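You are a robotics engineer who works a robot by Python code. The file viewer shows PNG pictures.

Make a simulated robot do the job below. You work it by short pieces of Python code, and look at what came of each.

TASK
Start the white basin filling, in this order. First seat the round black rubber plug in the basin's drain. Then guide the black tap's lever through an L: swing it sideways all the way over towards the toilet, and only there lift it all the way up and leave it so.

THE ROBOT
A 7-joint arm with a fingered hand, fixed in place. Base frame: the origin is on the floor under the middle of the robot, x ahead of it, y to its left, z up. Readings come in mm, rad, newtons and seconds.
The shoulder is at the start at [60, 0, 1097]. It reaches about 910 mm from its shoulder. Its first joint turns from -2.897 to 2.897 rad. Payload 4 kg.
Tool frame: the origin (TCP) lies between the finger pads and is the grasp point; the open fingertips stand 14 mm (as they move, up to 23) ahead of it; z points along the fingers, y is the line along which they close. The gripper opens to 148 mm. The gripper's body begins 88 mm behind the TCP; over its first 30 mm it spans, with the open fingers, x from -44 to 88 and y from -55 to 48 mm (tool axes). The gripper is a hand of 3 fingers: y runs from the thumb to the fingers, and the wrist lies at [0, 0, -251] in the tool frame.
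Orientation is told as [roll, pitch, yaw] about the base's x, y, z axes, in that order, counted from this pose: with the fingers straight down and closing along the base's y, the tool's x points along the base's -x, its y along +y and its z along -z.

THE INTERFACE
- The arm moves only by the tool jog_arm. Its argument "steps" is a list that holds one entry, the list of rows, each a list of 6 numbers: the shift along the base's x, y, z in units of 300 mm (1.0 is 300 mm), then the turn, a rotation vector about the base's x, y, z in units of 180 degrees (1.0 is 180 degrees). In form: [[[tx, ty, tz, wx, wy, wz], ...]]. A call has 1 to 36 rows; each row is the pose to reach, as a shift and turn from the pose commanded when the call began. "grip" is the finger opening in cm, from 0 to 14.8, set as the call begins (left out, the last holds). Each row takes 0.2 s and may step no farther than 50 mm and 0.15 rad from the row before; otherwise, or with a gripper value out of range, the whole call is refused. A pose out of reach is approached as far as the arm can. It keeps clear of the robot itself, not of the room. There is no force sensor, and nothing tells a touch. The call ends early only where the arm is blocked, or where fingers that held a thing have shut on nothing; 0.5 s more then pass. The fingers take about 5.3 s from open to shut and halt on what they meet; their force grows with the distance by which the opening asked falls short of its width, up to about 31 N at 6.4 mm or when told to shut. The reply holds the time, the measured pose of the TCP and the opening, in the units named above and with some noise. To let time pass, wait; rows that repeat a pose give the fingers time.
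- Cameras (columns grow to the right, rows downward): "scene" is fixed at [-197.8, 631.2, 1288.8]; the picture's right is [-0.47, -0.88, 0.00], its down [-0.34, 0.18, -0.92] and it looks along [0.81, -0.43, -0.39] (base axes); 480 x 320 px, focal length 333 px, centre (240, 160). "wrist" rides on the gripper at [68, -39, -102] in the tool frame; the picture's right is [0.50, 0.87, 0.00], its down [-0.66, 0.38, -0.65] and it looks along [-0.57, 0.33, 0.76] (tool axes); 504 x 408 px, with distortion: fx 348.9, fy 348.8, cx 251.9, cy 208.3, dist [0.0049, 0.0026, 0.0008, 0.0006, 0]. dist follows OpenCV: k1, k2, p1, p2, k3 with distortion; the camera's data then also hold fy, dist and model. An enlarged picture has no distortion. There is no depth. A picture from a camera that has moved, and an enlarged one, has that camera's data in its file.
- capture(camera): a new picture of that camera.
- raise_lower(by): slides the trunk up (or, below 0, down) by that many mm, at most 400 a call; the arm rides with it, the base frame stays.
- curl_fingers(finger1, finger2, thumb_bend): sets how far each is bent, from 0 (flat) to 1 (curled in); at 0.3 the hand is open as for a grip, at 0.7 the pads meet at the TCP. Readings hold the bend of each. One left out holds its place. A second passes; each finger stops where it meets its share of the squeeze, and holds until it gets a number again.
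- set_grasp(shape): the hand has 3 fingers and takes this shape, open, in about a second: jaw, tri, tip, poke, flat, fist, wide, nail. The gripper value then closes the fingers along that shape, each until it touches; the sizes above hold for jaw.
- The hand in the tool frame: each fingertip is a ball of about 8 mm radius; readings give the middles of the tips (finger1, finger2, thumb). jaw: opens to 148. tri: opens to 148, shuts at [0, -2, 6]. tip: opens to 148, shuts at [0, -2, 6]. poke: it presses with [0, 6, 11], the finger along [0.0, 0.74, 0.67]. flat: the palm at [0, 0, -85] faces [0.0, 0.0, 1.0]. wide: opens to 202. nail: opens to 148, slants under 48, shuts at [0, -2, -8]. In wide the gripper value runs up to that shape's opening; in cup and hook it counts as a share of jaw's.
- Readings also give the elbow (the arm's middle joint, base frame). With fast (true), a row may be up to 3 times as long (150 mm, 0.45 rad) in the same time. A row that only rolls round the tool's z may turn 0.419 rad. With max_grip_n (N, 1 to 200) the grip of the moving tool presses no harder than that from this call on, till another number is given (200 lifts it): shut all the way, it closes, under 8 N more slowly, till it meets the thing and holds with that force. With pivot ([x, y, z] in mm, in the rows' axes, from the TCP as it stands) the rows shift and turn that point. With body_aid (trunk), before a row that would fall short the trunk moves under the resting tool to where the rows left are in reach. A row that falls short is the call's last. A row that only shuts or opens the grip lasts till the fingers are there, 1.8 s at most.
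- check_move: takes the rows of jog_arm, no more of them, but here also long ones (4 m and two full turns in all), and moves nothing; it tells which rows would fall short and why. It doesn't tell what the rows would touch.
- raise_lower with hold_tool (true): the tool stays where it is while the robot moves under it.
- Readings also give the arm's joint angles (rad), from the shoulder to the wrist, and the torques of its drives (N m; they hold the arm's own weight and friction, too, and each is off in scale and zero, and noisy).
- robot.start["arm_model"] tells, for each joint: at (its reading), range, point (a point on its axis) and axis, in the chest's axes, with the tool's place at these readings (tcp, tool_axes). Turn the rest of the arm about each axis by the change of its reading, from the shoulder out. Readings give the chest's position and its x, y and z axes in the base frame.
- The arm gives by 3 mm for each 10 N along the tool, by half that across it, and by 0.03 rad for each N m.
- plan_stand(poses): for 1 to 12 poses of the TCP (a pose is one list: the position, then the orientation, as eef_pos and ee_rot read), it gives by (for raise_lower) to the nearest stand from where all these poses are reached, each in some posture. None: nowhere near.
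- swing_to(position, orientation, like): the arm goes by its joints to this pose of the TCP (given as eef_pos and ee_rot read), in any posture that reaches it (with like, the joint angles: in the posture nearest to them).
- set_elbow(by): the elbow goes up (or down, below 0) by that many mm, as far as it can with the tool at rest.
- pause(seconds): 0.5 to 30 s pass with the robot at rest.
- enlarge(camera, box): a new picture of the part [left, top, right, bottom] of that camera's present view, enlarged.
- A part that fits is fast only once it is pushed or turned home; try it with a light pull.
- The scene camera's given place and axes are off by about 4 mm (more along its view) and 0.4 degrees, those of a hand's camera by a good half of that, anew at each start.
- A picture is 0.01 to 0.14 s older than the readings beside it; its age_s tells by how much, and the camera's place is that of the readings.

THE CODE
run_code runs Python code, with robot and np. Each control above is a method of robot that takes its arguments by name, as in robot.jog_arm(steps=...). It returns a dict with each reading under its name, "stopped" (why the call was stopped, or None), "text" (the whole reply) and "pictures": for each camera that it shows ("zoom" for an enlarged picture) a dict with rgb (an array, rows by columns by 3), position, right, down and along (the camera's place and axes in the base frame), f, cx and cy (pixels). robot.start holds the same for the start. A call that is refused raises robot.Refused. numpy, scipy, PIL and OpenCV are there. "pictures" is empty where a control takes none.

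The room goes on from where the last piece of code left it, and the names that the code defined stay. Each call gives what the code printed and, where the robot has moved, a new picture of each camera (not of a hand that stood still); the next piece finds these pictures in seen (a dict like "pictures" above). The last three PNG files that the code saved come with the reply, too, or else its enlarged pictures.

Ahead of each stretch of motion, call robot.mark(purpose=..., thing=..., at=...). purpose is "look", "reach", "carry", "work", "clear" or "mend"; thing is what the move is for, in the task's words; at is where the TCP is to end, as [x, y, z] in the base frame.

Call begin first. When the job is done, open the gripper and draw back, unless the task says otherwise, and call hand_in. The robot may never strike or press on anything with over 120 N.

Request:
begin()

```text
The code runs in /workdir/runs/start0.
t: 0.0
eef_pos: [538.4, 8.7, 1163.3]
ee_rot: [0.001, -0.001, 0.0]
width: 148.1
shape: jaw
bend: [0.3, 0.3, 0.3]
fingertips: [[70.6, 41.6, 5.8], [-70.9, 40.5, 6.4], [0.1, -82.2, 6.1]]
joint angles: [-0.002, 0.363, 0.024, 1.269, -0.009, 1.508, -1.546]
joint torques: [-0.53, -15.09, -0.22, -6.82, -0.14, 0.09, -0.4]
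elbow: [213.5, 0.5, 1396.6]
trunk travel left (down, up): [-532.0, 58.0]
chest position: [-0.4, 0.5, 1097.9]
chest axes: [[1.0, 0.0, -0.0001], [0.0, 1.0, -0.0001], [0.0001, 0.0001, 1.0]]
at 0 s; pictures: scene, wrist
```

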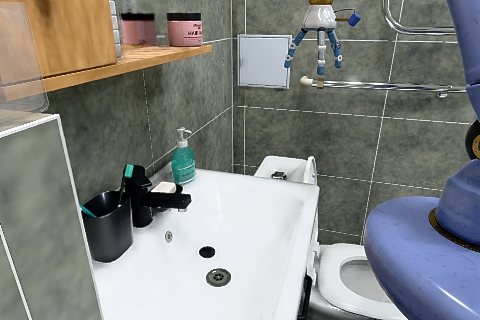

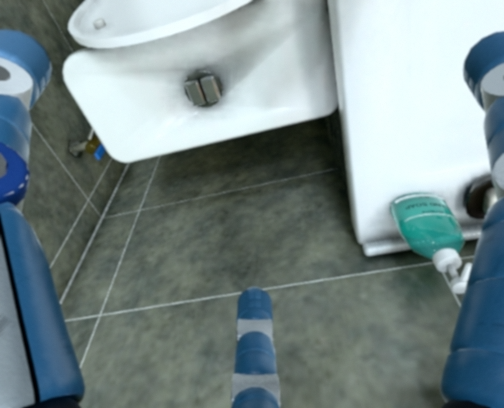

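```python
import numpy as np, json
from PIL import Image
s=robot.start
print(s.keys())
for k,v in s['pictures'].items():
    print(k,{a:b for a,b in v.items() if a!='rgb'})
print(s['arm_model'])
z1=robot.enlarge(camera='scene',box=[100,140,260,300])
z2=robot.enlarge(camera='scene',box=[115,160,205,240])
z3=robot.enlarge(camera='scene',box=[175,230,255,300])
for z in (z1,z2,z3):
    print({a:(b if a!='rgb' else b.shape) for a,b in z['pictures']['zoom'].items()})
```

```text
dict_keys(['stopped', 'text', 't', 'eef_pos', 'ee_rot', 'width', 'shape', 'bend', 'fingertips', 'joint angles', 'joint torques', 'elbow', 'trunk travel left (down, up)', 'chest position', 'chest axes', 'pictures', 'arm_model'])
scene {'position': array([-197.8,  631.2, 1288.8]), 'right': array([-0.4676, -0.8839,  0.    ]), 'down': array([-0.3433,  0.1816, -0.9215]), 'along': array([ 0.8145, -0.4309, -0.3884]), 'f': 333.0, 'cx': 240.0, 'cy': 160.0, 'age_s': 0.079}
wrist {'position': array([ 471.4,  -29.6, 1265.8]), 'right': array([-5.008e-01,  8.656e-01, -4.000e-04]), 'down': array([0.6548, 0.3791, 0.6538]), 'along': array([ 0.5661,  0.3271, -0.7566]), 'f': 348.9, 'cx': 251.9, 'cy': 208.3, 'fy': 348.8, 'dist': array([0.0049, 0.0026, 0.0008, 0.0006, 0.    ]), 'model': 'radial', 'age_s': 0.024}
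{'at': [-0.00175, 0.36355, 0.02409, 1.26973, -0.00855, 1.50831, -1.54601], 'range': [[-2.86234, 2.86234], [-1.46608, 2.05949], [-2.56563, 2.56563], [0.03491, 2.56563], [-2.86234, 2.86234], [-2.00713, 2.00713], [-3.00197, 3.00197]], 'point': [[59.9, -0.1, -161.7], [59.9, -0.1, 0.2], [95.8, 0.0, 94.6], [213.7, 1.1, 301.8], [319.2, 3.4, 331.8], [538.7, 8.8, 318.1], [538.7, 8.8, 248.1]], 'axis': [[0.0001, 0.0001, -1.0], [-0.0018, 1.0, 0.0001], [0.3555, 0.0006, 0.9347], [-0.0243, 0.9997, 0.0086], [0.9978, 0.0248, -0.0623], [-0.0248, 0.9997, 0.0001], [0.0002, 0.0001, -1.0]], 'slides': [False, False, False, False, False, False, False], 'tcp': [538.7, 8.9, 67.5], 'tool_axes': [[-1.0, -0.0001, -0.0002], [-0.0001, 1.0, 0.0001], [0.0002, 0.0001, -1.0]]}
{'position': array([-197.8,  631.2, 1288.8]), 'right': array([-0.4676, -0.8839,  0.    ]), 'down': array([-0.3433,  0.1816, -0.9215]), 'along': array([ 0.8145, -0.4309, -0.3884]), 'f': 666.0, 'cx': 360.0, 'cy': 40.0, 'age_s': 0.079, 'rgb': (320, 480, 3)}
{'position': array([-197.8,  631.2, 1288.8]), 'right': array([-0.4676, -0.8839,  0.    ]), 'down': array([-0.3433,  0.1816, -0.9215]), 'along': array([ 0.8145, -0.4309, -0.3884]), 'f': 1332.0, 'cx': 560.0, 'cy': 0.0, 'age_s': 0.079, 'rgb': (320, 480, 3)}
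{'position': array([-197.8,  631.2, 1288.8]), 'right': array([-0.4676, -0.8839,  0.    ]), 'down': array([-0.3433,  0.1816, -0.9215]), 'along': array([ 0.8145, -0.4309, -0.3884]), 'f': 1522.3, 'cx': 354.3, 'cy': -320.0, 'age_s': 0.079, 'rgb': (320, 480, 3)}
at 0 s; pictures: 002_zoom.png, 003_zoom.png, 004_zoom.png
```

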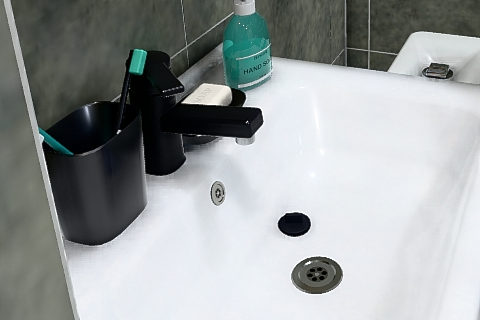

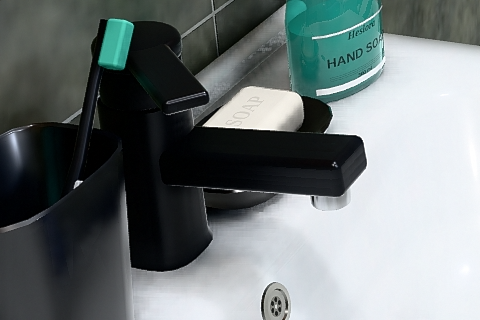

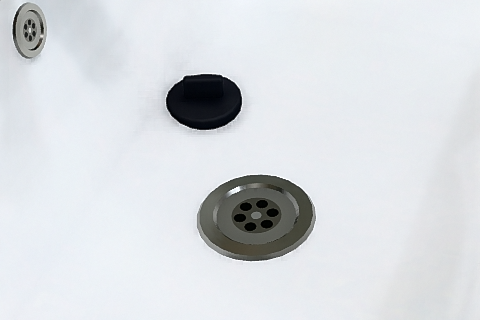

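```python
import cv2
def gam(rgb,g=0.5):
    return (255*(rgb/255.0)**g).astype(np.uint8)
def save(rgb,name,sc=2,g=1.0):
    im=Image.fromarray(gam(rgb,g)).resize((int(rgb.shape[1]*sc),int(rgb.shape[0]*sc)),Image.BICUBIC); im.save(name)
def zoom(cam,box):
    return robot.enlarge(camera=cam,box=box)['pictures']['zoom']
def ray(p,u,v):
    x=(u-p['cx'])/p['f']; y=(v-p['cy'])/p.get('fy',p['f'])
    if 'dist' in p and p['dist'] is not None:
        K=np.array([[p['f'],0,p['cx']],[0,p.get('fy',p['f']),p['cy']],[0,0,1]])
        x,y=cv2.undistortPoints(np.array([[[u,v]]],float),K,np.array(p['dist']))[0,0]
    d=np.array(p['along'])+x*np.array(p['right'])+y*np.array(p['down'])
    return np.array(p['position'],float),d/np.linalg.norm(d)
def tri(*obs):
    A=np.zeros((3,3));b=np.zeros(3);R=[ray(*o) for o in obs]
    for o,d in R:
        M=np.eye(3)-np.outer(d,d);A+=M;b+=M@o
    X=np.linalg.solve(A,b)
    return X.round(1),[round(float(np.linalg.norm(np.cross(X-o,d))),1) for o,d in R]
def onz(p,u,v,z):
    o,d=ray(p,u,v);return o+d*(z-o[2])/d[2]
def proj(p,X):
    d=np.array(X,float)-p['position'];z=d@p['along']
    return np.stack([p['cx']+p['f']*(d@p['right'])/z,p['cy']+p.get('fy',p['f'])*(d@p['down'])/z],-1)
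S0=s['pictures']['scene'];W0=s['pictures']['wrist']
save(S0['rgb'],'a.png',2.5,0.8);save(W0['rgb'],'b.png',2,0.8)
zt=zoom('scene',[112,156,202,230]);save(zt['rgb'],'c.png',2.5,0.45)
```

```text
at 0 s; pictures: a.png, b.png, c.png
```

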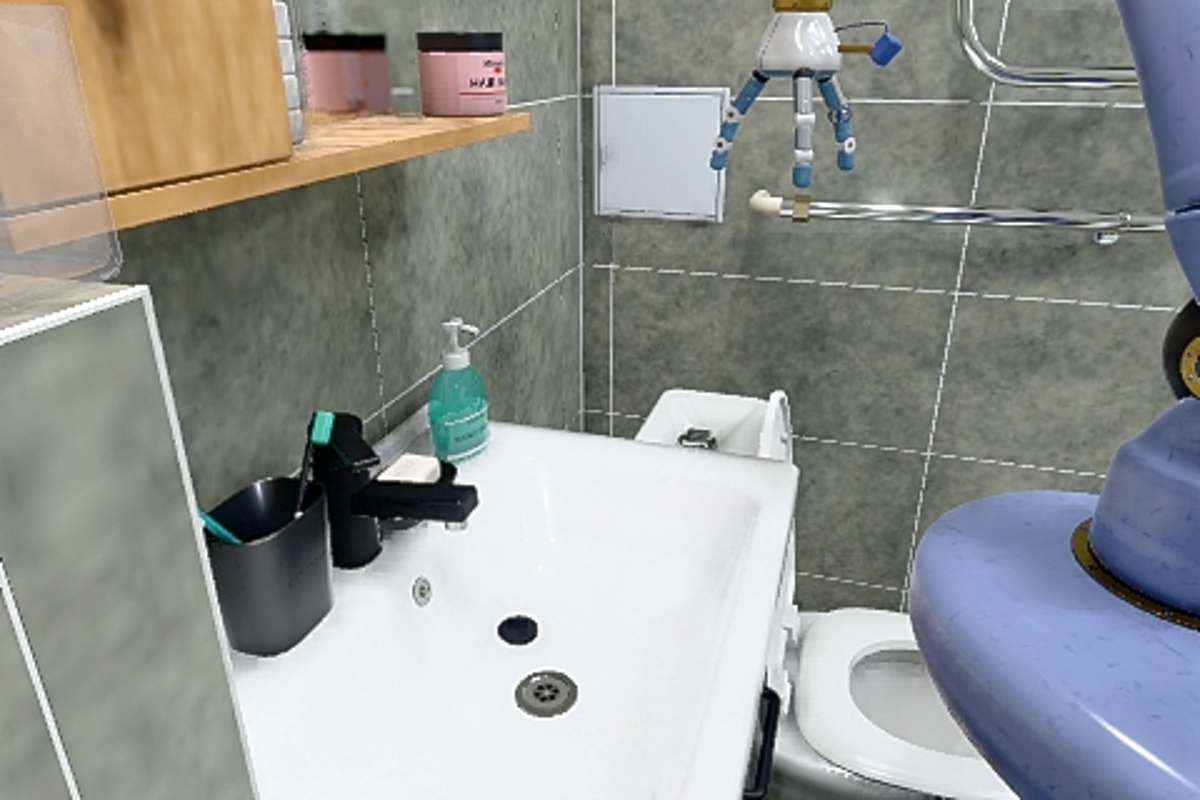

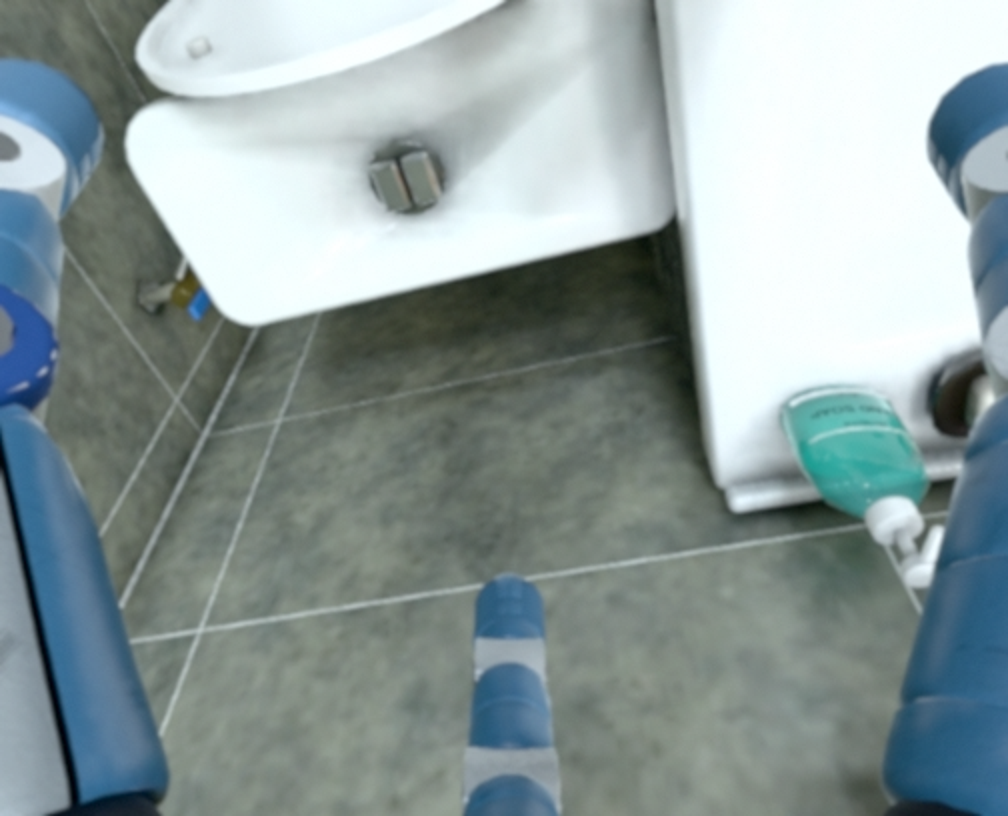

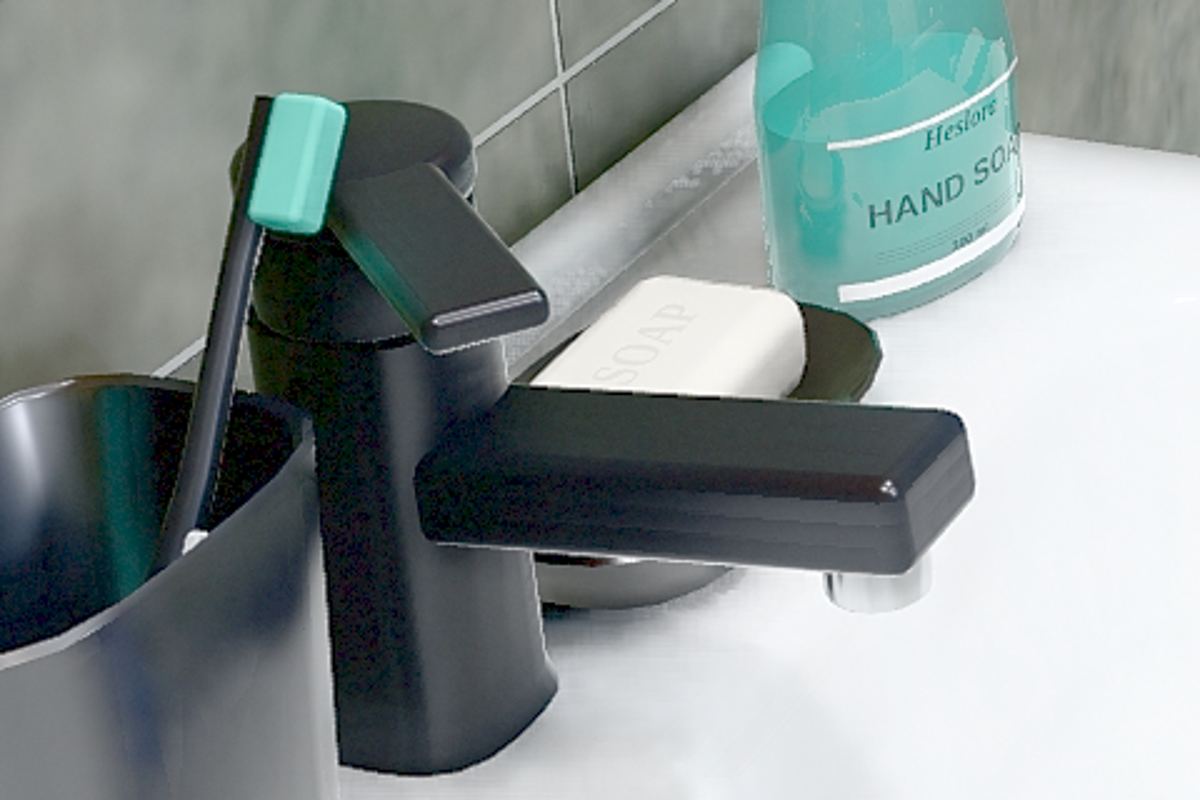

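```python
print('collar',tri((S0,456/2.5,358/2.5),(W0,893/2,520/2)))
print('flush',tri((S0,697/2.5,435/2.5),(W0,405/2,180/2)))
print('corner tile',tri((S0,581/2.5,265/2.5),(W0,100/2,645/2)))
print('basin back corner',tri((S0,430/2.5,403/2.5),(W0,733/2,510/2)))
for z in (820,850,870):
    print(z)
    for n,(u,v) in dict(farfront=(797,466),front2=(742,800),far1=(490,422),tapbase=(355,555),cup=(275,630)).items():
        print(' ',n,onz(S0,u/2.5,v/2.5,z).round())
    for n,(u,v) in dict(e1=(672,0),e2=(725,480),b1=(733,510),b2=(950,478)).items():
        print('  w',n,onz(W0,u/2,v/2,z).round())
for z in (720,750,780):
    print(z,'plug',onz(S0,207,252,z).round(),'drain',onz(S0,218.4,277.3,z).round())
```

```text
collar (array([647. , 363.5, 969.1]), [3.3, 3.3])
flush (array([677.7,   9.8, 785.1]), [3.0, 3.0])
corner tile (array([1179.6,  -60.1,  910.8]), [4.7, 4.7])
basin back corner (array([763.7, 365. , 870.9]), [3.5, 3.5])
820
  farfront [490.  -4. 820.]
  front2 [124. 352. 820.]
  far1 [787. 280. 820.]
  tapbase [546. 517. 820.]
  cup [460. 605. 820.]
  w e1 [493.  91. 820.]
  w e2 [770. 377. 820.]
  w b1 [797. 411. 820.]
  w b2 [665. 551. 820.]
850
  farfront [446.  36. 850.]
  front2 [103. 370. 850.]
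  far1 [724. 302. 850.]
  tapbase [498. 524. 850.]
  cup [418. 607. 850.]
  w e1 [491.  82. 850.]
  w e2 [750. 349. 850.]
  w b1 [775. 381. 850.]
  w b2 [652. 512. 850.]
870
  farfront [416.  63. 870.]
  front2 [ 89. 382. 870.]
  far1 [682. 317. 870.]
  tapbase [466. 529. 870.]
  cup [390. 608. 870.]
  w e1 [490.  77. 870.]
  w e2 [736. 331. 870.]
  w b1 [761. 362. 870.]
  w b2 [644. 486. 870.]
720 plug [480. 372. 720.] drain [380. 384. 720.]
750 plug [444. 386. 750.] drain [349. 397. 750.]
780 plug [408. 399. 780.] drain [319. 410. 780.]
at 0 s; pictures: none, as the robot has not moved
```

```python
zp=zoom('scene',[187,239,227,265.7]);print({a:b for a,b in zp.items() if a!='rgb'});save(zp['rgb'],'a.png',2.5,0.4)
zd=zoom('scene',[198,264,238,290.7]);save(zd['rgb'],'b.png',2.5,0.7)
zh=zoom('scene',[260,0,380,80]);save(zh['rgb'],'c.png',2.5,0.8)
```

```text
{'position': array([-197.8,  631.2, 1288.8]), 'right': array([-0.4676, -0.8839,  0.    ]), 'down': array([-0.3433,  0.1816, -0.9215]), 'along': array([ 0.8145, -0.4309, -0.3884]), 'f': 3991.1, 'cx': 635.5, 'cy': -946.8, 'age_s': 0.079}
at 0 s; pictures: a.png, b.png, c.png
```

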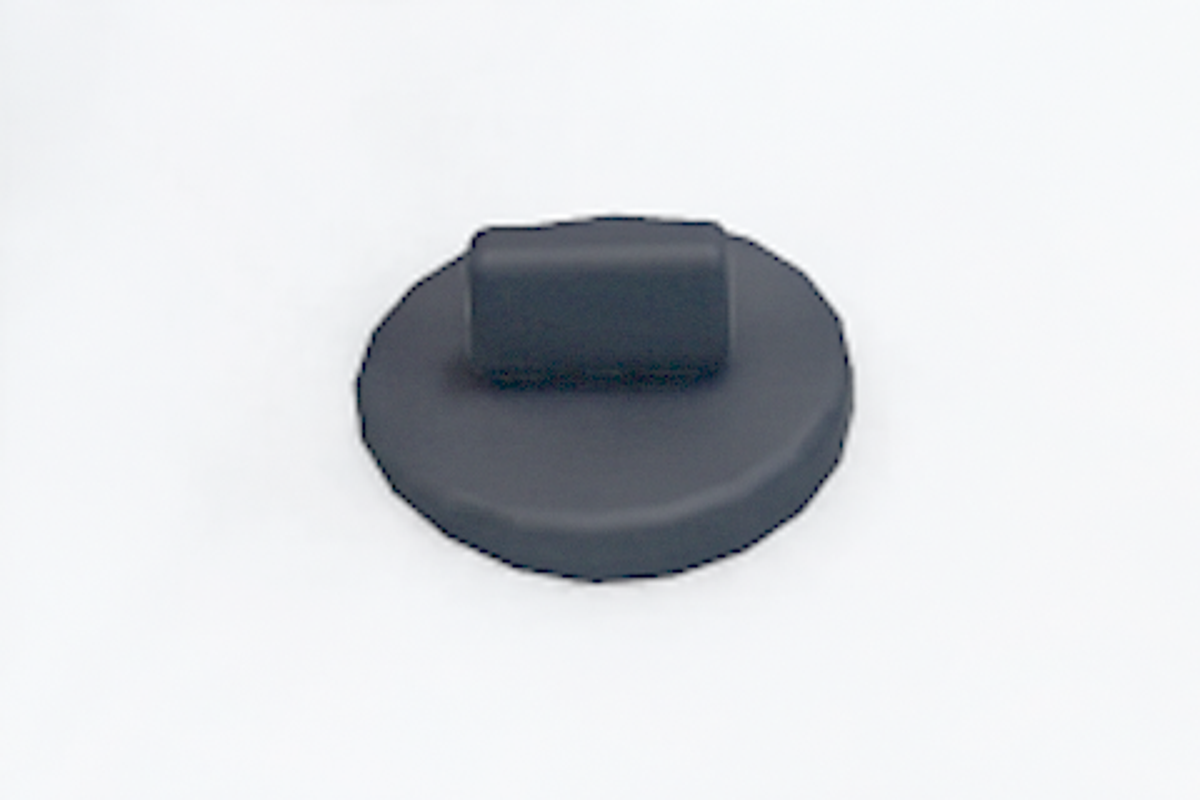

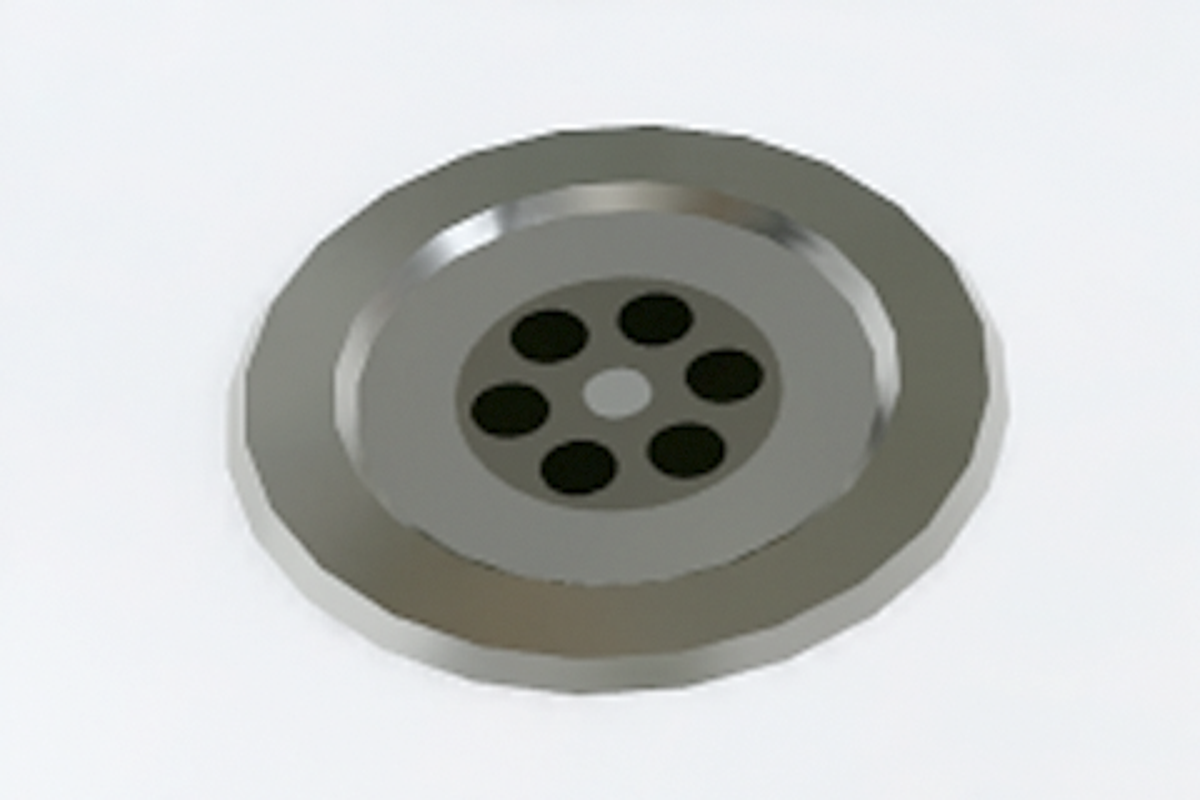

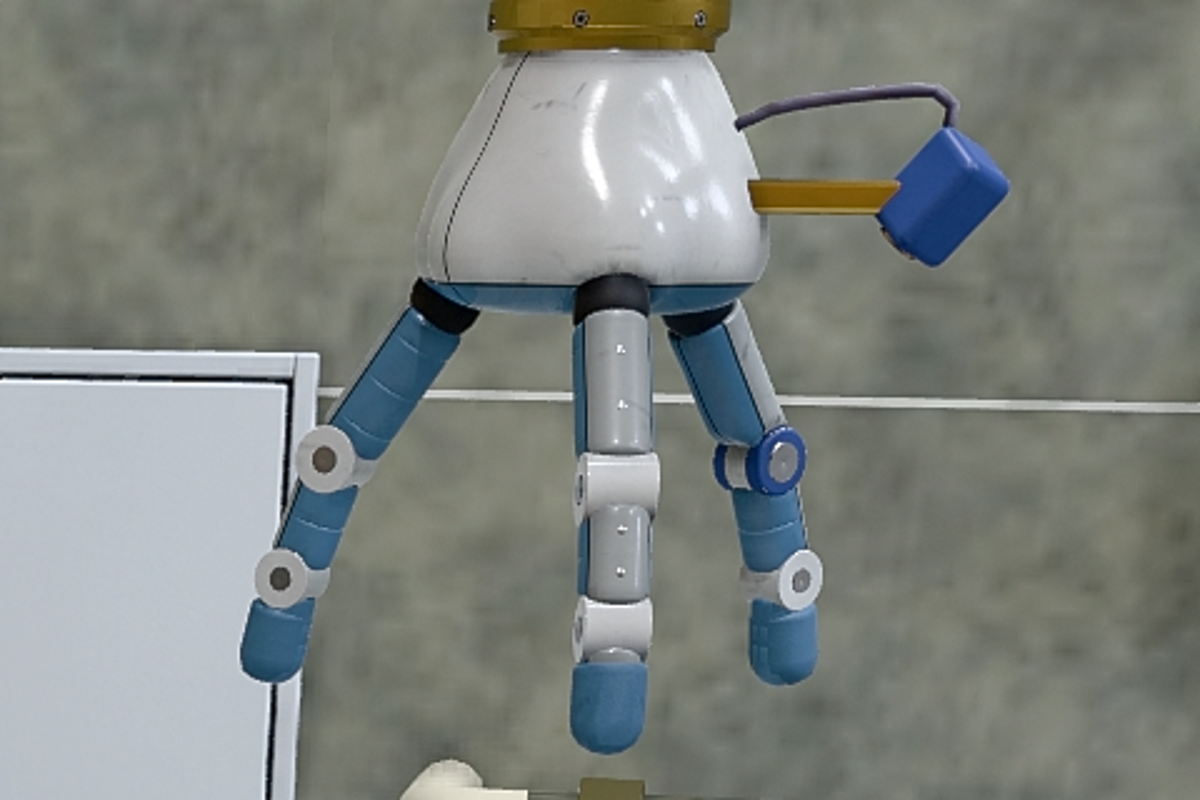

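```python
from scipy.spatial.transform import Rotation as Rot
def hdir(p,a,b,sc):
    A=onz(p,a[0]/sc,a[1]/sc,0);B=onz(p,b[0]/sc,b[1]/sc,0);d=B-A;return np.degrees(np.arctan2(d[1],d[0]))
print('wall dir wrist',hdir(W0,(135,640),(860,527),2))
print('wall dir scene',hdir(S0,(581,265),(370,418),2.5))
print('basin front',hdir(S0,(797,470),(742,800),2.5))
print('shelf front',hdir(S0,(528,113),(110,197),2.5))
print('basin side',hdir(W0,(672,0),(725,480),2))
print('spout',hdir(zt,(520,387),(955,410),2.5),hdir(zt,(435,542),(900,574),2.5))
print('lever',hdir(zt,(440,168),(545,295),2.5),hdir(zt,(432,322),(540,295),2.5))
print('tab',hdir(zp,(722,224),(482,229),2.5))
a=np.radians(45);n=np.array([np.cos(a),np.sin(a),0]);t=np.array([np.sin(a),-np.cos(a),0])
def onplane(p,u,v,nn,c):
    o,d=ray(p,u,v);return o+d*(c-o@nn)/(d@nn)
def ntz(X): X=np.array(X);return np.array([X@n,X@t,X[2]]).round(1)
print(ntz([1179.6,-60.1,910]),ntz([763.7,365,870]))
# jar & mirror
c=795
o,d=ray(S0,346/2.5,36/2.5);P=onplane(S0,346/2.5,36/2.5,n,c);d2=d-2*(d@n)*n
o1,d1=ray(S0,460/2.5,35/2.5)
k=np.linalg.lstsq(np.c_[d1,-d2],P-o1,rcond=None)[0];J=o1+k[0]*d1;print('jar top',ntz(J))
Jb=onplane(S0,464/2.5,112/2.5,t,J@t);print('jar bottom',ntz(Jb))
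for uv in ((528,113),(110,197),(290,158)): print('shelf',ntz(onz(S0,uv[0]/2.5,uv[1]/2.5,Jb[2])))
T=onz(zt,420/2.5,690/2.5,850);print('tap base',T,ntz(T))
for nm,uv in dict(tiptop=(928,447),tipbot=(938,535),aer=(880,592),cap=(352,160)).items(): print(nm,ntz(onplane(zt,uv[0]/2.5,uv[1]/2.5,t,T@t)))
print('drain',ntz(onplane(zd,617/2.5,392/2.5,t,T@t)))
print('plug',ntz(onz(zp,603/2.5,372/2.5,745)))
```

```text
wall dir wrist 134.60714253079468
wall dir scene 134.97366122237116
basin front 135.64661227907885
shelf front 136.89257133359544
basin side 45.921407915178584
spout -124.04318965558281 -125.21245994964164
lever -176.15796947236754 -85.32422043023487
tab 64.02633699459672
[791.6 876.6 910. ] [798.1 281.9 870. ]
jar top [ 726.6  280.  1302.4]
jar bottom [ 727.3  280.  1226.1]
shelf [ 655.4  286.1 1226.1]
shelf [ 636.7 -280.4 1226.1]
shelf [ 650.2 -128.6 1226.1]
tap base [509.37176802 525.22875157 850.        ] [731.6 -11.2 850. ]
tiptop [603.6 -11.2 932. ]
tipbot [602.7 -11.2 911.7]
aer [616.9 -11.2 895.7]
cap [730.5 -11.2 978.5]
drain [536.5 -11.2 728.6]
plug [589.9  49.4 745. ]
at 0 s; pictures: none, as the robot has not moved
```

```python
from scipy.spatial.transform import Slerp
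from scipy.interpolate import PchipInterpolator, CubicSpline
R0=np.diag([-1.,1,-1])
def RM(r,p,y): return Rot.from_euler('xyz',[r,p,y],degrees=True).as_matrix()@R0
def rpy(R): return Rot.from_matrix(R@R0.T).as_euler('xyz')
cmd={'p':np.array(s['eef_pos'],float),'R':RM(0,0,0)}
def rows_of(poses,base=None):
    base=base or cmd
    return [list(map(float,np.r_[(np.array(p)-base['p'])/300,Rot.from_matrix(R@base['R'].T).as_rotvec()/np.pi])) for p,R in poses]
def path(way,N,ease=True,base=None):
    base=base or cmd
    P=np.array([base['p']]+[w[0] for w in way],float);Rs=Rot.from_matrix([base['R']]+[w[1] for w in way])
    L=np.r_[0,np.cumsum([max(np.linalg.norm(P[i+1]-P[i]),200*(Rs[i+1]*Rs[i].inv()).magnitude(),1e-3) for i in range(len(P)-1)])]
    u=np.arange(1,N+1)/N
    if ease: u=0.45*u+0.55*(0.5-0.5*np.cos(np.pi*u))
    u=np.clip(u*L[-1],0,L[-1])
    f=PchipInterpolator(L,P);sl=Slerp(L,Rs)
    return [(f(x),sl(x).as_matrix()) for x in u]
def show(r):
    print({k:r[k] for k in ('stopped','t','eef_pos','ee_rot','width','bend','fingertips','joint angles','joint torques','elbow','chest position')})
def go(poses,**kw):
    global last
    r=robot.jog_arm(steps=[rows_of(poses)],**kw)
    if r['stopped'] is None: cmd['p']=np.array(poses[-1][0],float);cmd['R']=poses[-1][1]
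    else:
        print(r['text']);cmd['p']=np.array(r['eef_pos'],float);cmd['R']=RM(*np.degrees(r['ee_rot']))
    show(r);print('cmd',cmd['p'].round(1),rpy(cmd['R']).round(3));last=r
    return r
way=[([455,275,1030],RM(0,0,38)),([450,365,830],RM(0,0,64)),([452,382,750],RM(0,0,64)),([371,387,750],RM(0,0,64))]
c=robot.check_move(steps=[rows_of(way)]);print(c['text'])
```

```text
every row is in reach
fingertips at the last pose, as now bent (base frame): [[303.0, 341.0, 745.0], [366.0, 469.0, 745.0], [445.0, 351.0, 745.0]]
at 0 s; pictures: scene, wrist
```

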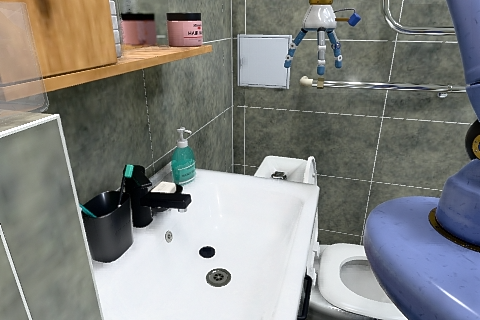

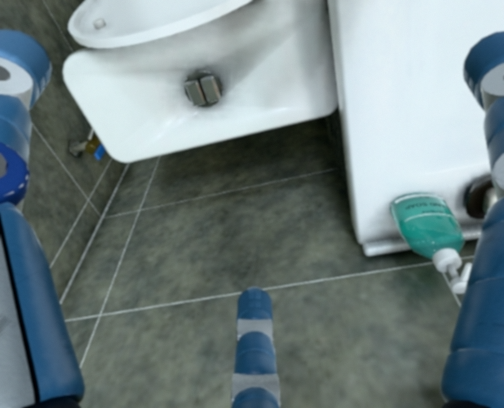

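```python
robot.mark(purpose='reach',thing='round black rubber plug',at=[452,382,750])
r=go(path([([452,280,1020],RM(0,0,42))],11))
W1=robot.capture(camera='wrist')['pictures']['wrist'];print({a:b for a,b in W1.items() if a!='rgb'})
save(W1['rgb'],'a.png',2,0.7)
```

```text
{'stopped': None, 't': 2.7, 'eef_pos': [452.6, 280.2, 1020.1], 'ee_rot': [-0.002, -0.002, 0.734], 'width': 148.1, 'bend': [0.3, 0.3, 0.3], 'fingertips': [[70.6, 41.6, 5.8], [-70.9, 40.5, 6.4], [0.1, -82.2, 6.1]], 'joint angles': [-0.396, 0.459, 0.304, 1.6, -0.15, 1.103, -1.567], 'joint torques': [-1.23, -15.6, 1.59, -6.43, -0.03, 0.02, -0.41], 'elbow': [224.5, 77.5, 1383.8], 'chest position': [-0.5, 0.3, 1097.9]}
cmd [ 452.  280. 1020.] [0.    0.    0.733]
{'position': array([ 428.4,  207.6, 1122.2]), 'right': array([-0.9511,  0.309 , -0.0033]), 'down': array([0.2313, 0.7191, 0.6552]), 'along': array([ 0.2048,  0.6224, -0.7554]), 'f': 348.9, 'cx': 251.9, 'cy': 208.3, 'fy': 348.8, 'dist': array([0.0049, 0.0026, 0.0008, 0.0006, 0.    ]), 'model': 'radial', 'age_s': 0.052}
at 3 s; pictures: scene, wrist, a.png
```

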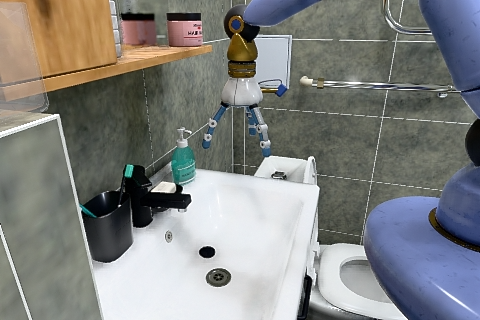

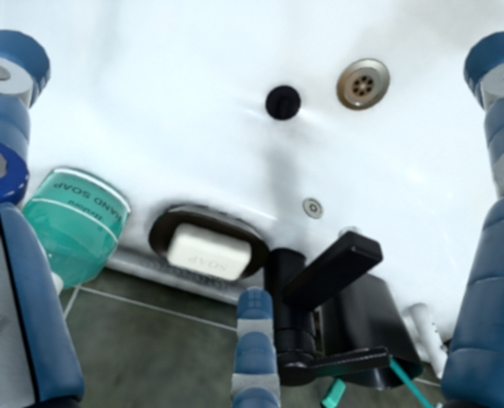

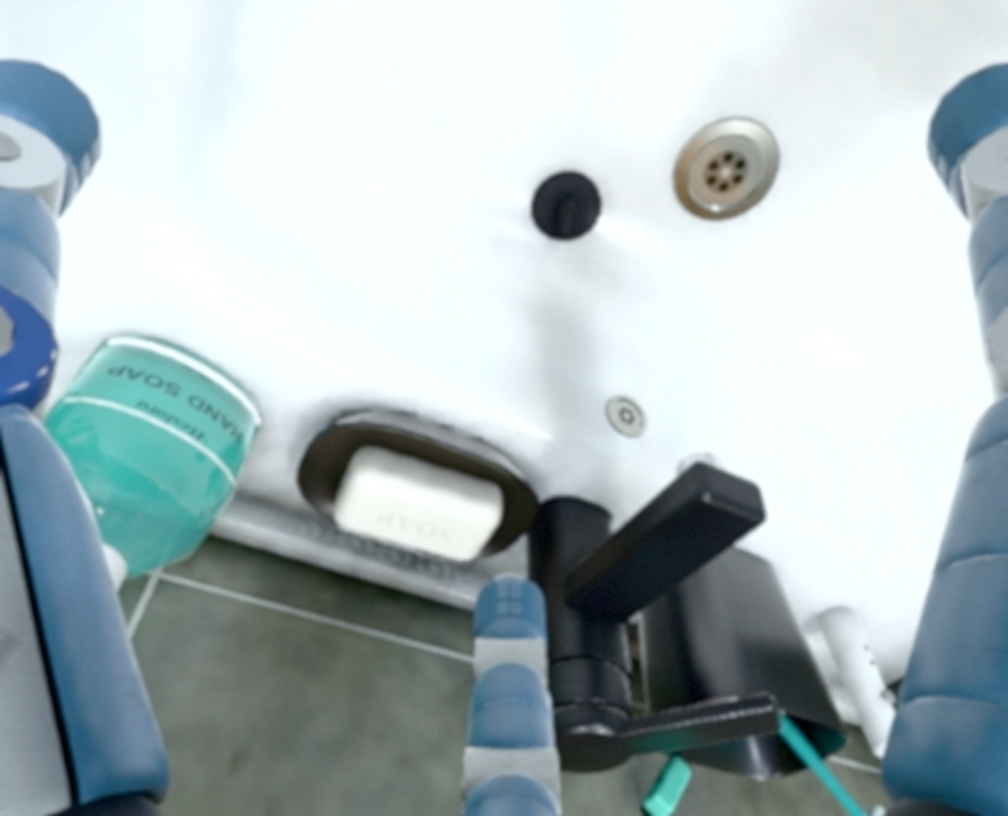

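```python
w1p=zoom('wrist',[255,40,400,150]);save(w1p['rgb'],'a.png',2.5,0.45)
w1t=zoom('wrist',[255,215,455,408]);save(w1t['rgb'],'b.png',2.5,0.45)
w1l=zoom('wrist',[270,305,400,408]);save(w1l['rgb'],'c.png',2.5,0.45)
```

```text
at 3 s; pictures: a.png, b.png, c.png
```

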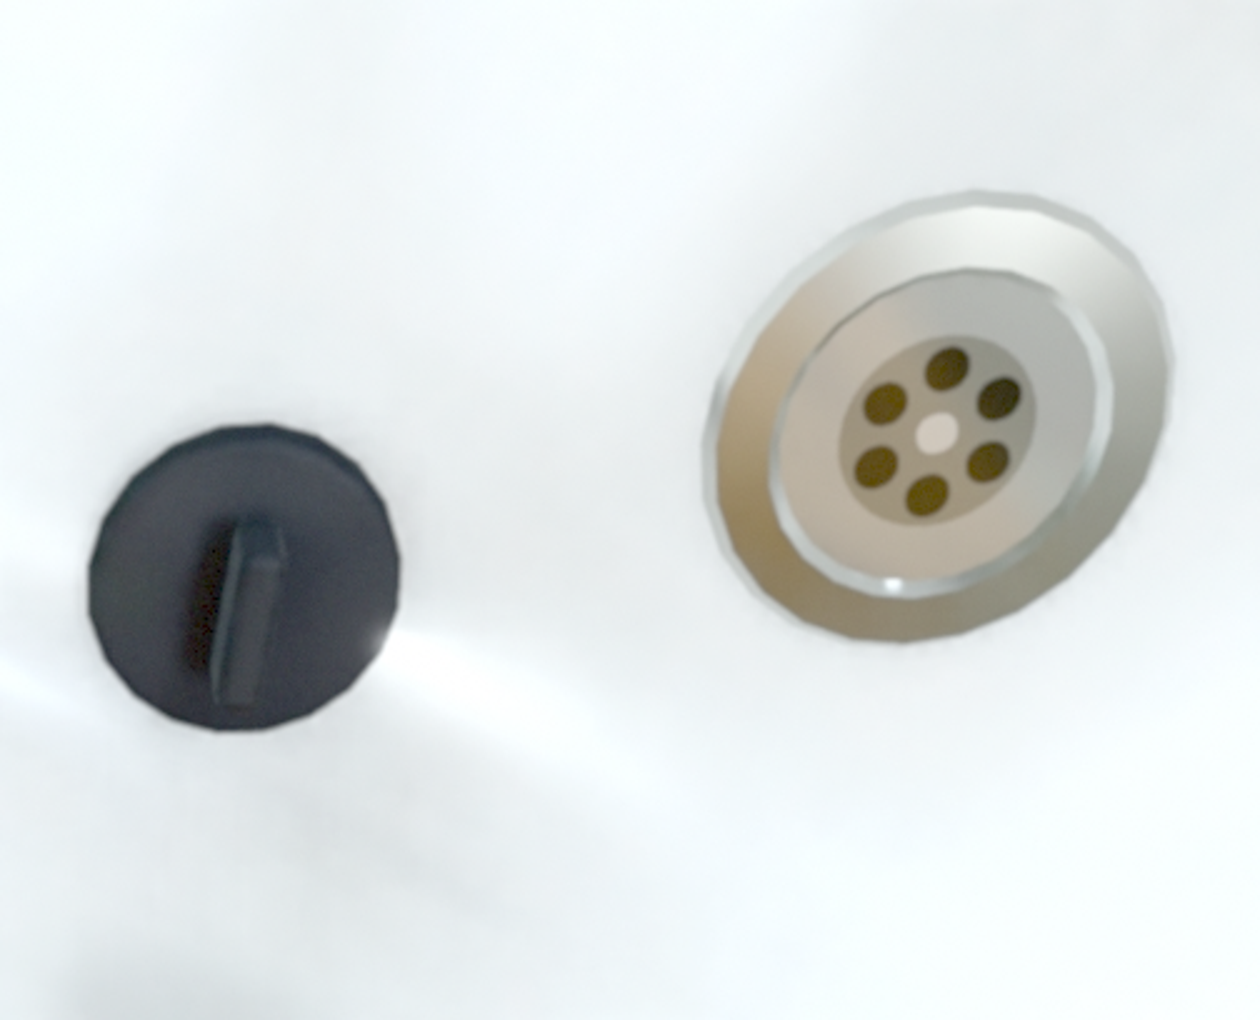

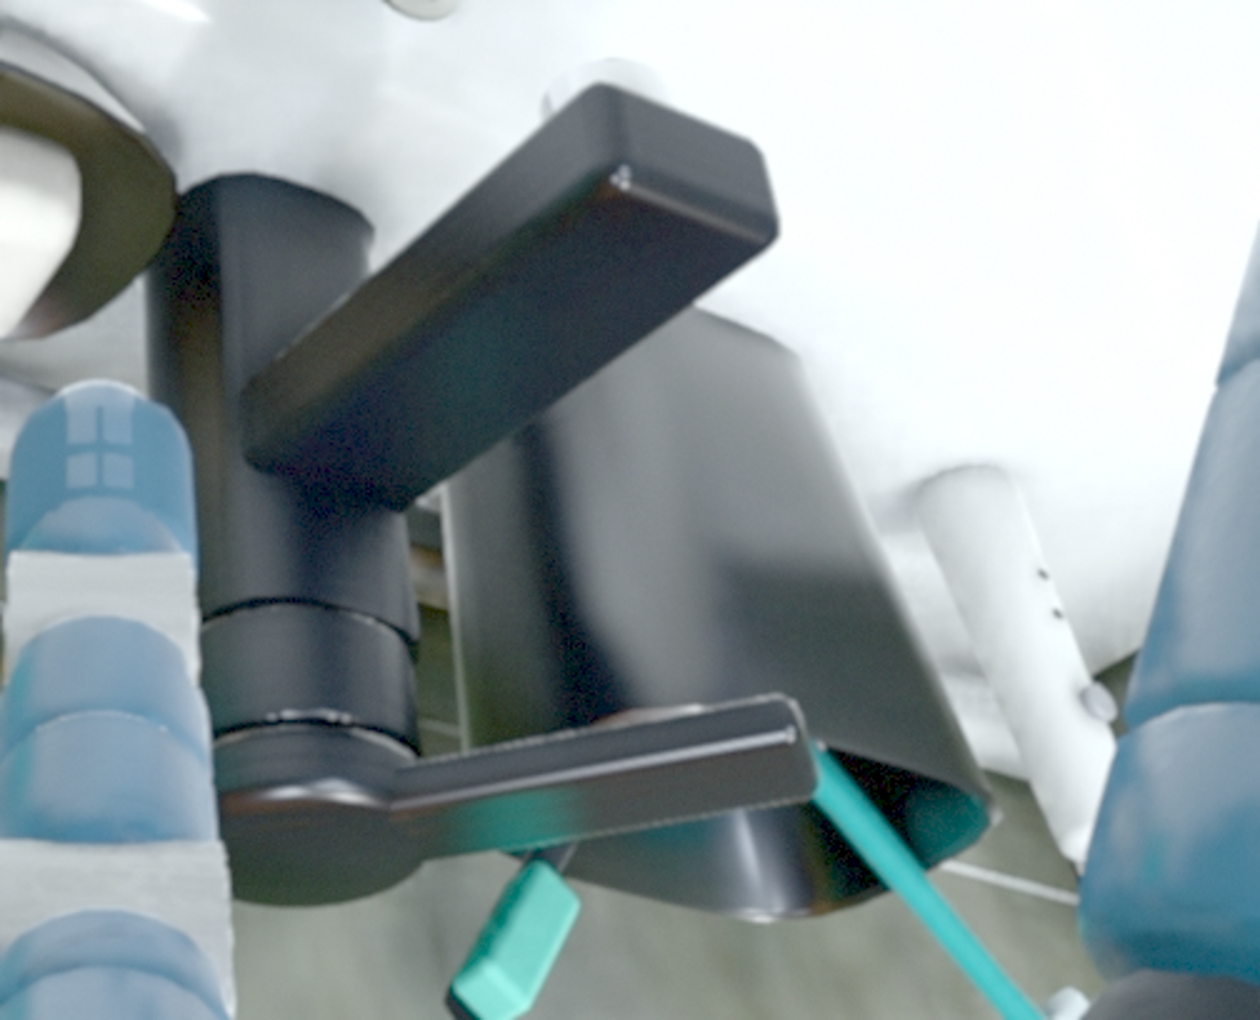

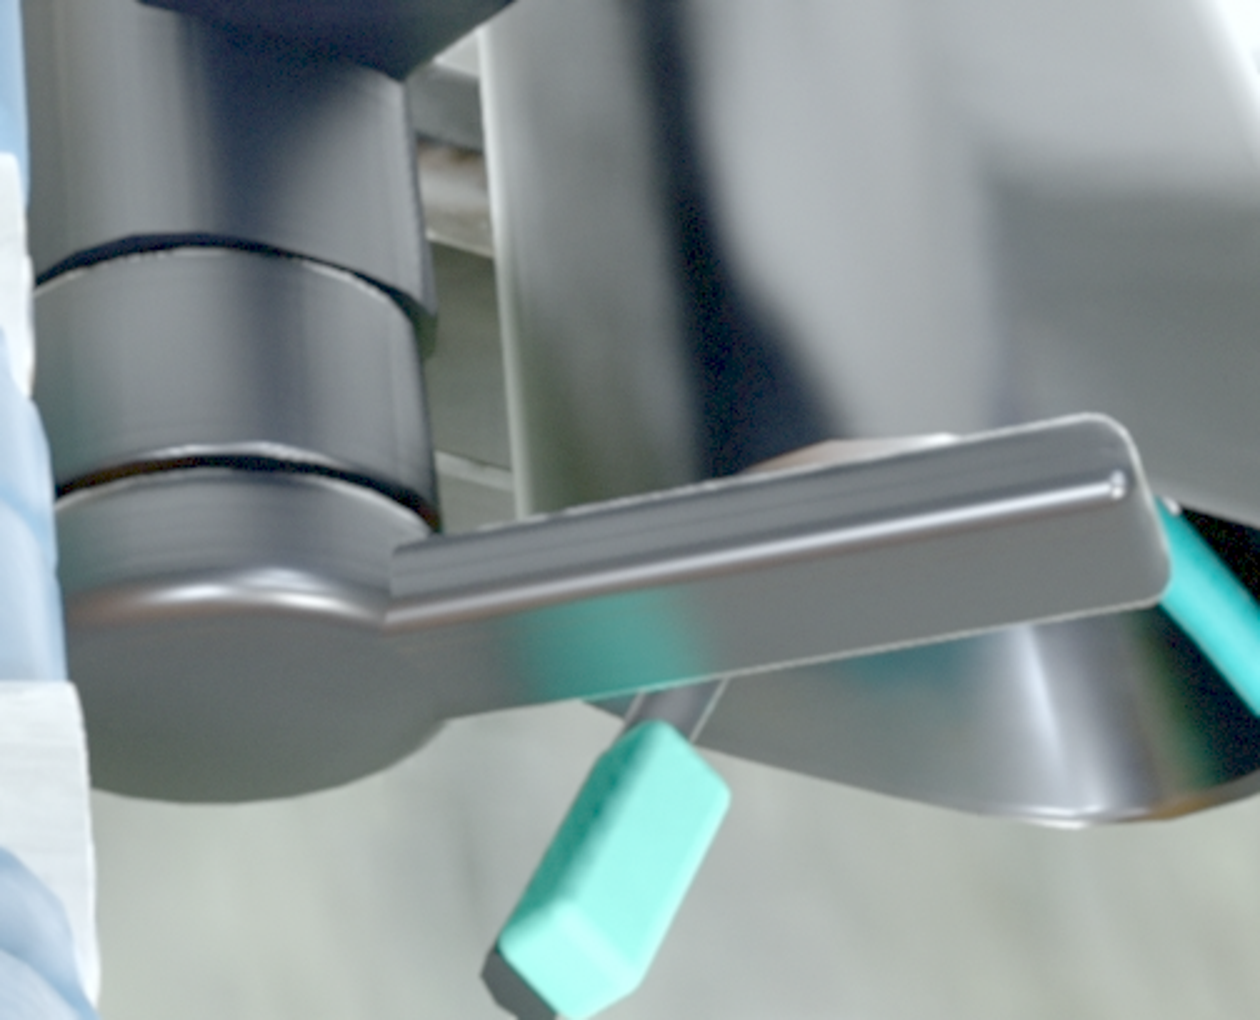

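```python
def O(p,u,v,sc=2.5): return (p,u/sc,v/sc)
F=dict(
drain=(O(zd,617,392),O(w1p,937,433)),
tabA=(O(zp,720,238),O(w1p,262,560)),
tabB=(O(zp,478,243),O(w1p,236,703)),
plugtop=(O(zp,602,372),O(w1p,243,586)),
lev_r=(O(zt,540,296),O(w1l,1118,486)),
lev_l=(O(zt,430,322),O(w1l,1158,592)),
root_r=(O(zt,437,166),O(w1l,388,622)),
cap=(O(zt,352,158),O(w1l,238,690)),
sp_r=(O(zt,958,415),O(w1t,622,180)),
sp_l=(O(zt,888,488),O(w1t,768,238)),
brush=(O(zt,308,103),O(w1l,565,960)),
overflow=(O(S0,422,591),O(W1,626,416,2)),
)
for k,v in F.items():
    X,e=tri(*v);print(k,X,e,ntz(X))
print('tab dir',hdir(w1p,(262,560),(236,703),2.5),'lever',hdir(w1l,(388,622),(1118,486),2.5))
zh1=zoom('scene',[190,80,300,165]);
def tips_base(r):
    R=RM(*np.degrees(r['ee_rot']));return np.array(r['eef_pos'])+np.array(r['fingertips'])@R.T
def overlay(p,pts,name,sc=2.5,g=0.7,rad=None,col=(255,0,0)):
    im=np.array(Image.fromarray(gam(p['rgb'],g)).resize((int(p['rgb'].shape[1]*sc),int(p['rgb'].shape[0]*sc)),Image.BICUBIC))
    for X in pts:
        uv=proj(p,X)*sc;rr=2 if rad is None else rad*p['f']*sc/((np.array(X)-p['position'])@p['along'])
        cv2.circle(im,(int(round(uv[0])),int(round(uv[1]))),int(abs(rr)),col,1)
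    Image.fromarray(im).save(name)
overlay(zh1,tips_base(last),'a.png',rad=8)
overlay(zh,tips_base(s),'b.png',rad=8)
overlay(W1,tips_base(last),'c.png',sc=2,rad=8)
```

```text
drain [359.8 391.  739. ] [1.3, 1.3] [530.9 -22.1 739. ]
tabA [445.6 372.1 758.9] [1.5, 1.5] [578.2  52.  758.9]
tabB [454.  390.2 758.9] [2.0, 2.0] [596.9  45.1 758.9]
plugtop [449.8 381.3 745.3] [1.9, 1.9] [587.7  48.4 745.3]
lev_r [411.7 508.1 984.6] [2.3, 2.3] [650.4 -68.2 984.6]
lev_l [409.7 528.6 984.9] [2.4, 2.4] [663.5 -84.1 984.9]
root_r [475.7 512.5 985.6] [2.5, 2.5] [698.8 -26.  985.6]
cap [492.5 526.1 983.6] [2.3, 2.3] [720.3 -23.8 983.6]
sp_r [417.3 427.1 936.7] [1.9, 1.9] [597.1  -6.9 936.7]
sp_l [397.5 448.7 935.6] [2.0, 2.0] [598.4 -36.2 935.6]
brush [ 467.5  536.4 1006.9] [3.0, 3.0] [ 709.9  -48.7 1006.9]
overflow [444.7 475.5 825.3] [2.4, 2.4] [650.7 -21.8 825.3]
tab dir 65.62922218512843 lever -174.49469762984288
at 3 s; pictures: a.png, b.png, c.png
```

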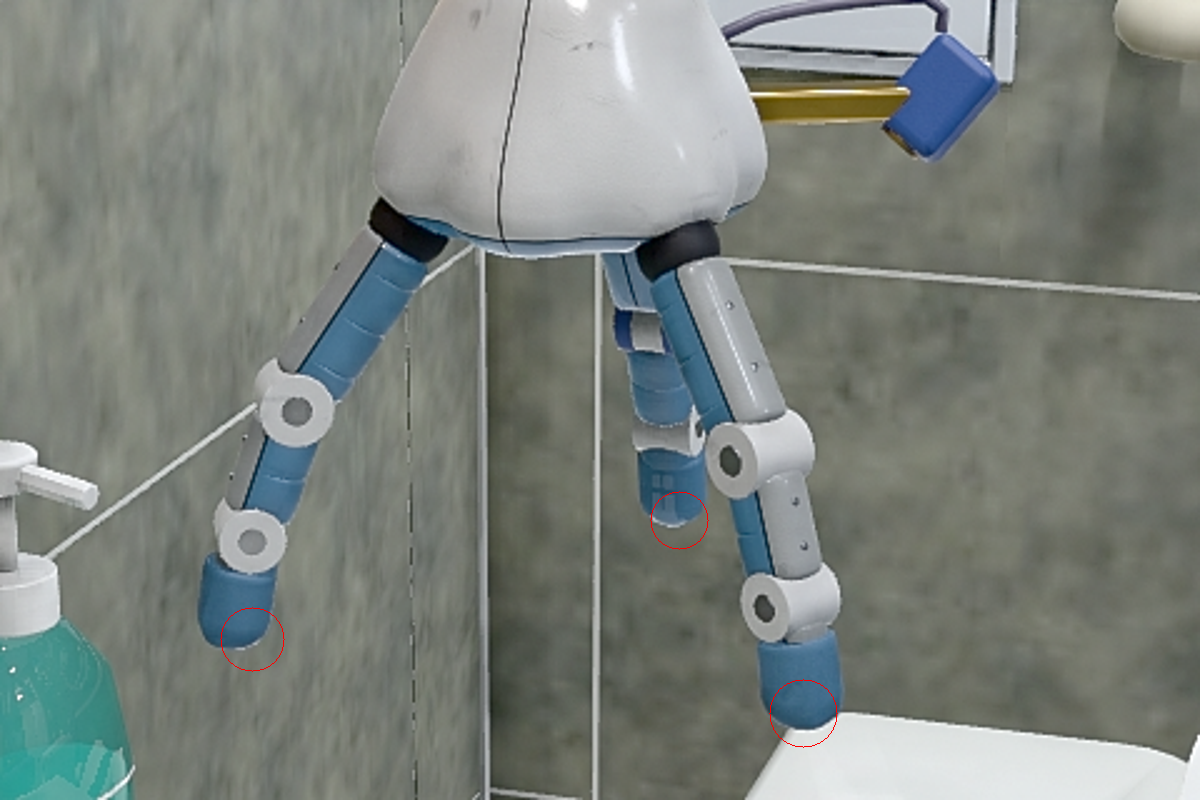

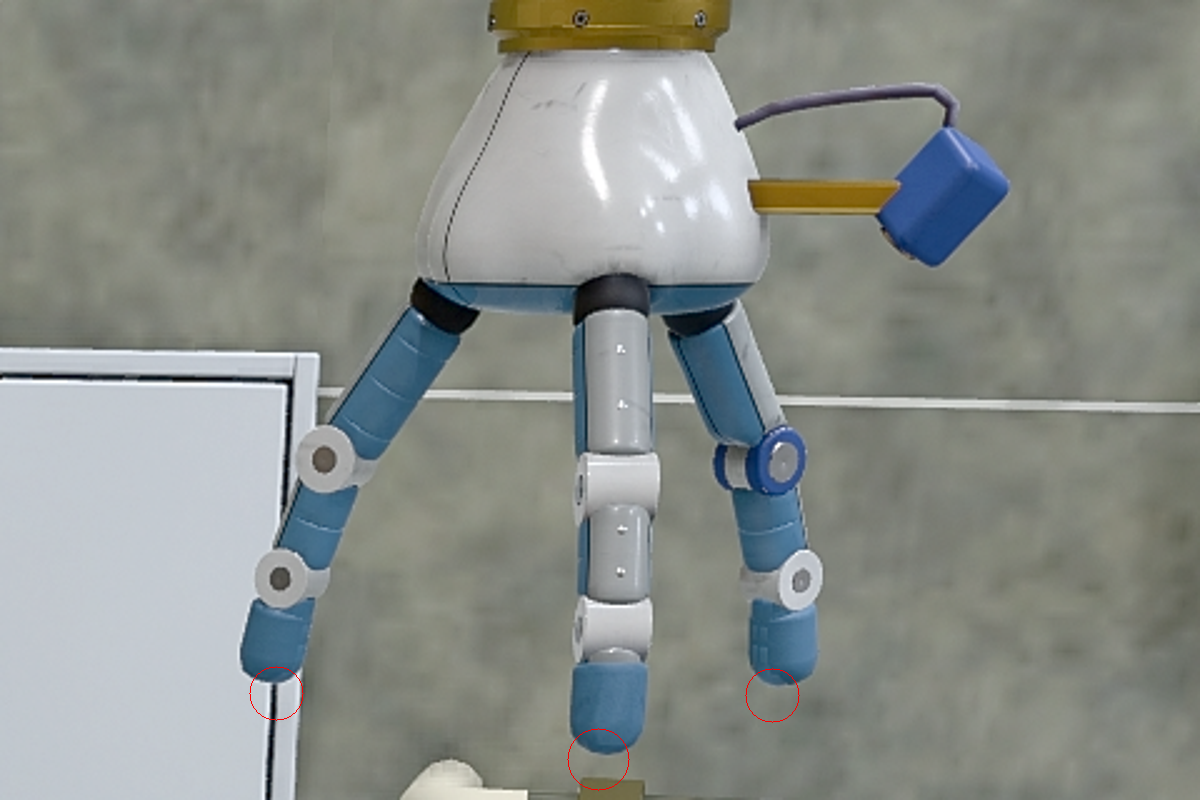

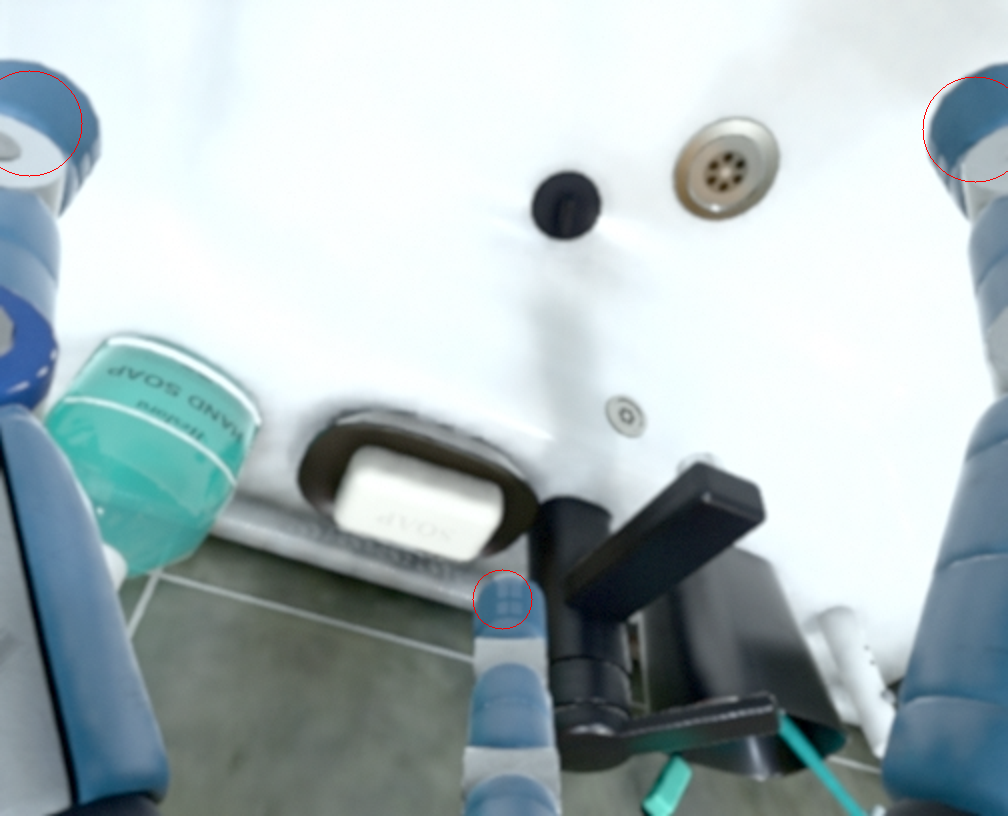

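```python
r1=last
robot.mark(purpose='reach',thing='round black rubber plug',at=[448,382,762])
r=go(path([([452,340,885],RM(0,0,59)),([450,368,800],RM(0,0,65))],17),grip=4.0)
c=robot.capture(camera='wrist');W2=c['pictures']['wrist'];r2=last
print(c['text'])
save(W2['rgb'],'a.png',2,0.6)
zh2=zoom('scene',[165,205,270,290]);overlay(zh2,tips_base(last),'b.png',rad=8)
```

```text
{'stopped': None, 't': 6.6, 'eef_pos': [449.3, 368.4, 800.2], 'ee_rot': [0.004, 0.006, 1.138], 'width': 39.8, 'bend': [0.59, 0.6, 0.59], 'fingertips': [[23.8, 14.8, 6.2], [-24.6, 14.1, 6.1], [-0.5, -27.7, 5.7]], 'joint angles': [-0.567, 0.96, 0.29, 1.464, -0.342, 0.771, -1.719], 'joint torques': [-0.95, -20.51, 1.63, -5.13, -0.11, -0.01, -0.34], 'elbow': [305.7, 168.2, 1260.7], 'chest position': [-0.8, -0.1, 1095.7]}
cmd [450. 368. 800.] [0.    0.    1.134]
taken
at 7 s; pictures: scene, wrist, a.png, b.png
```

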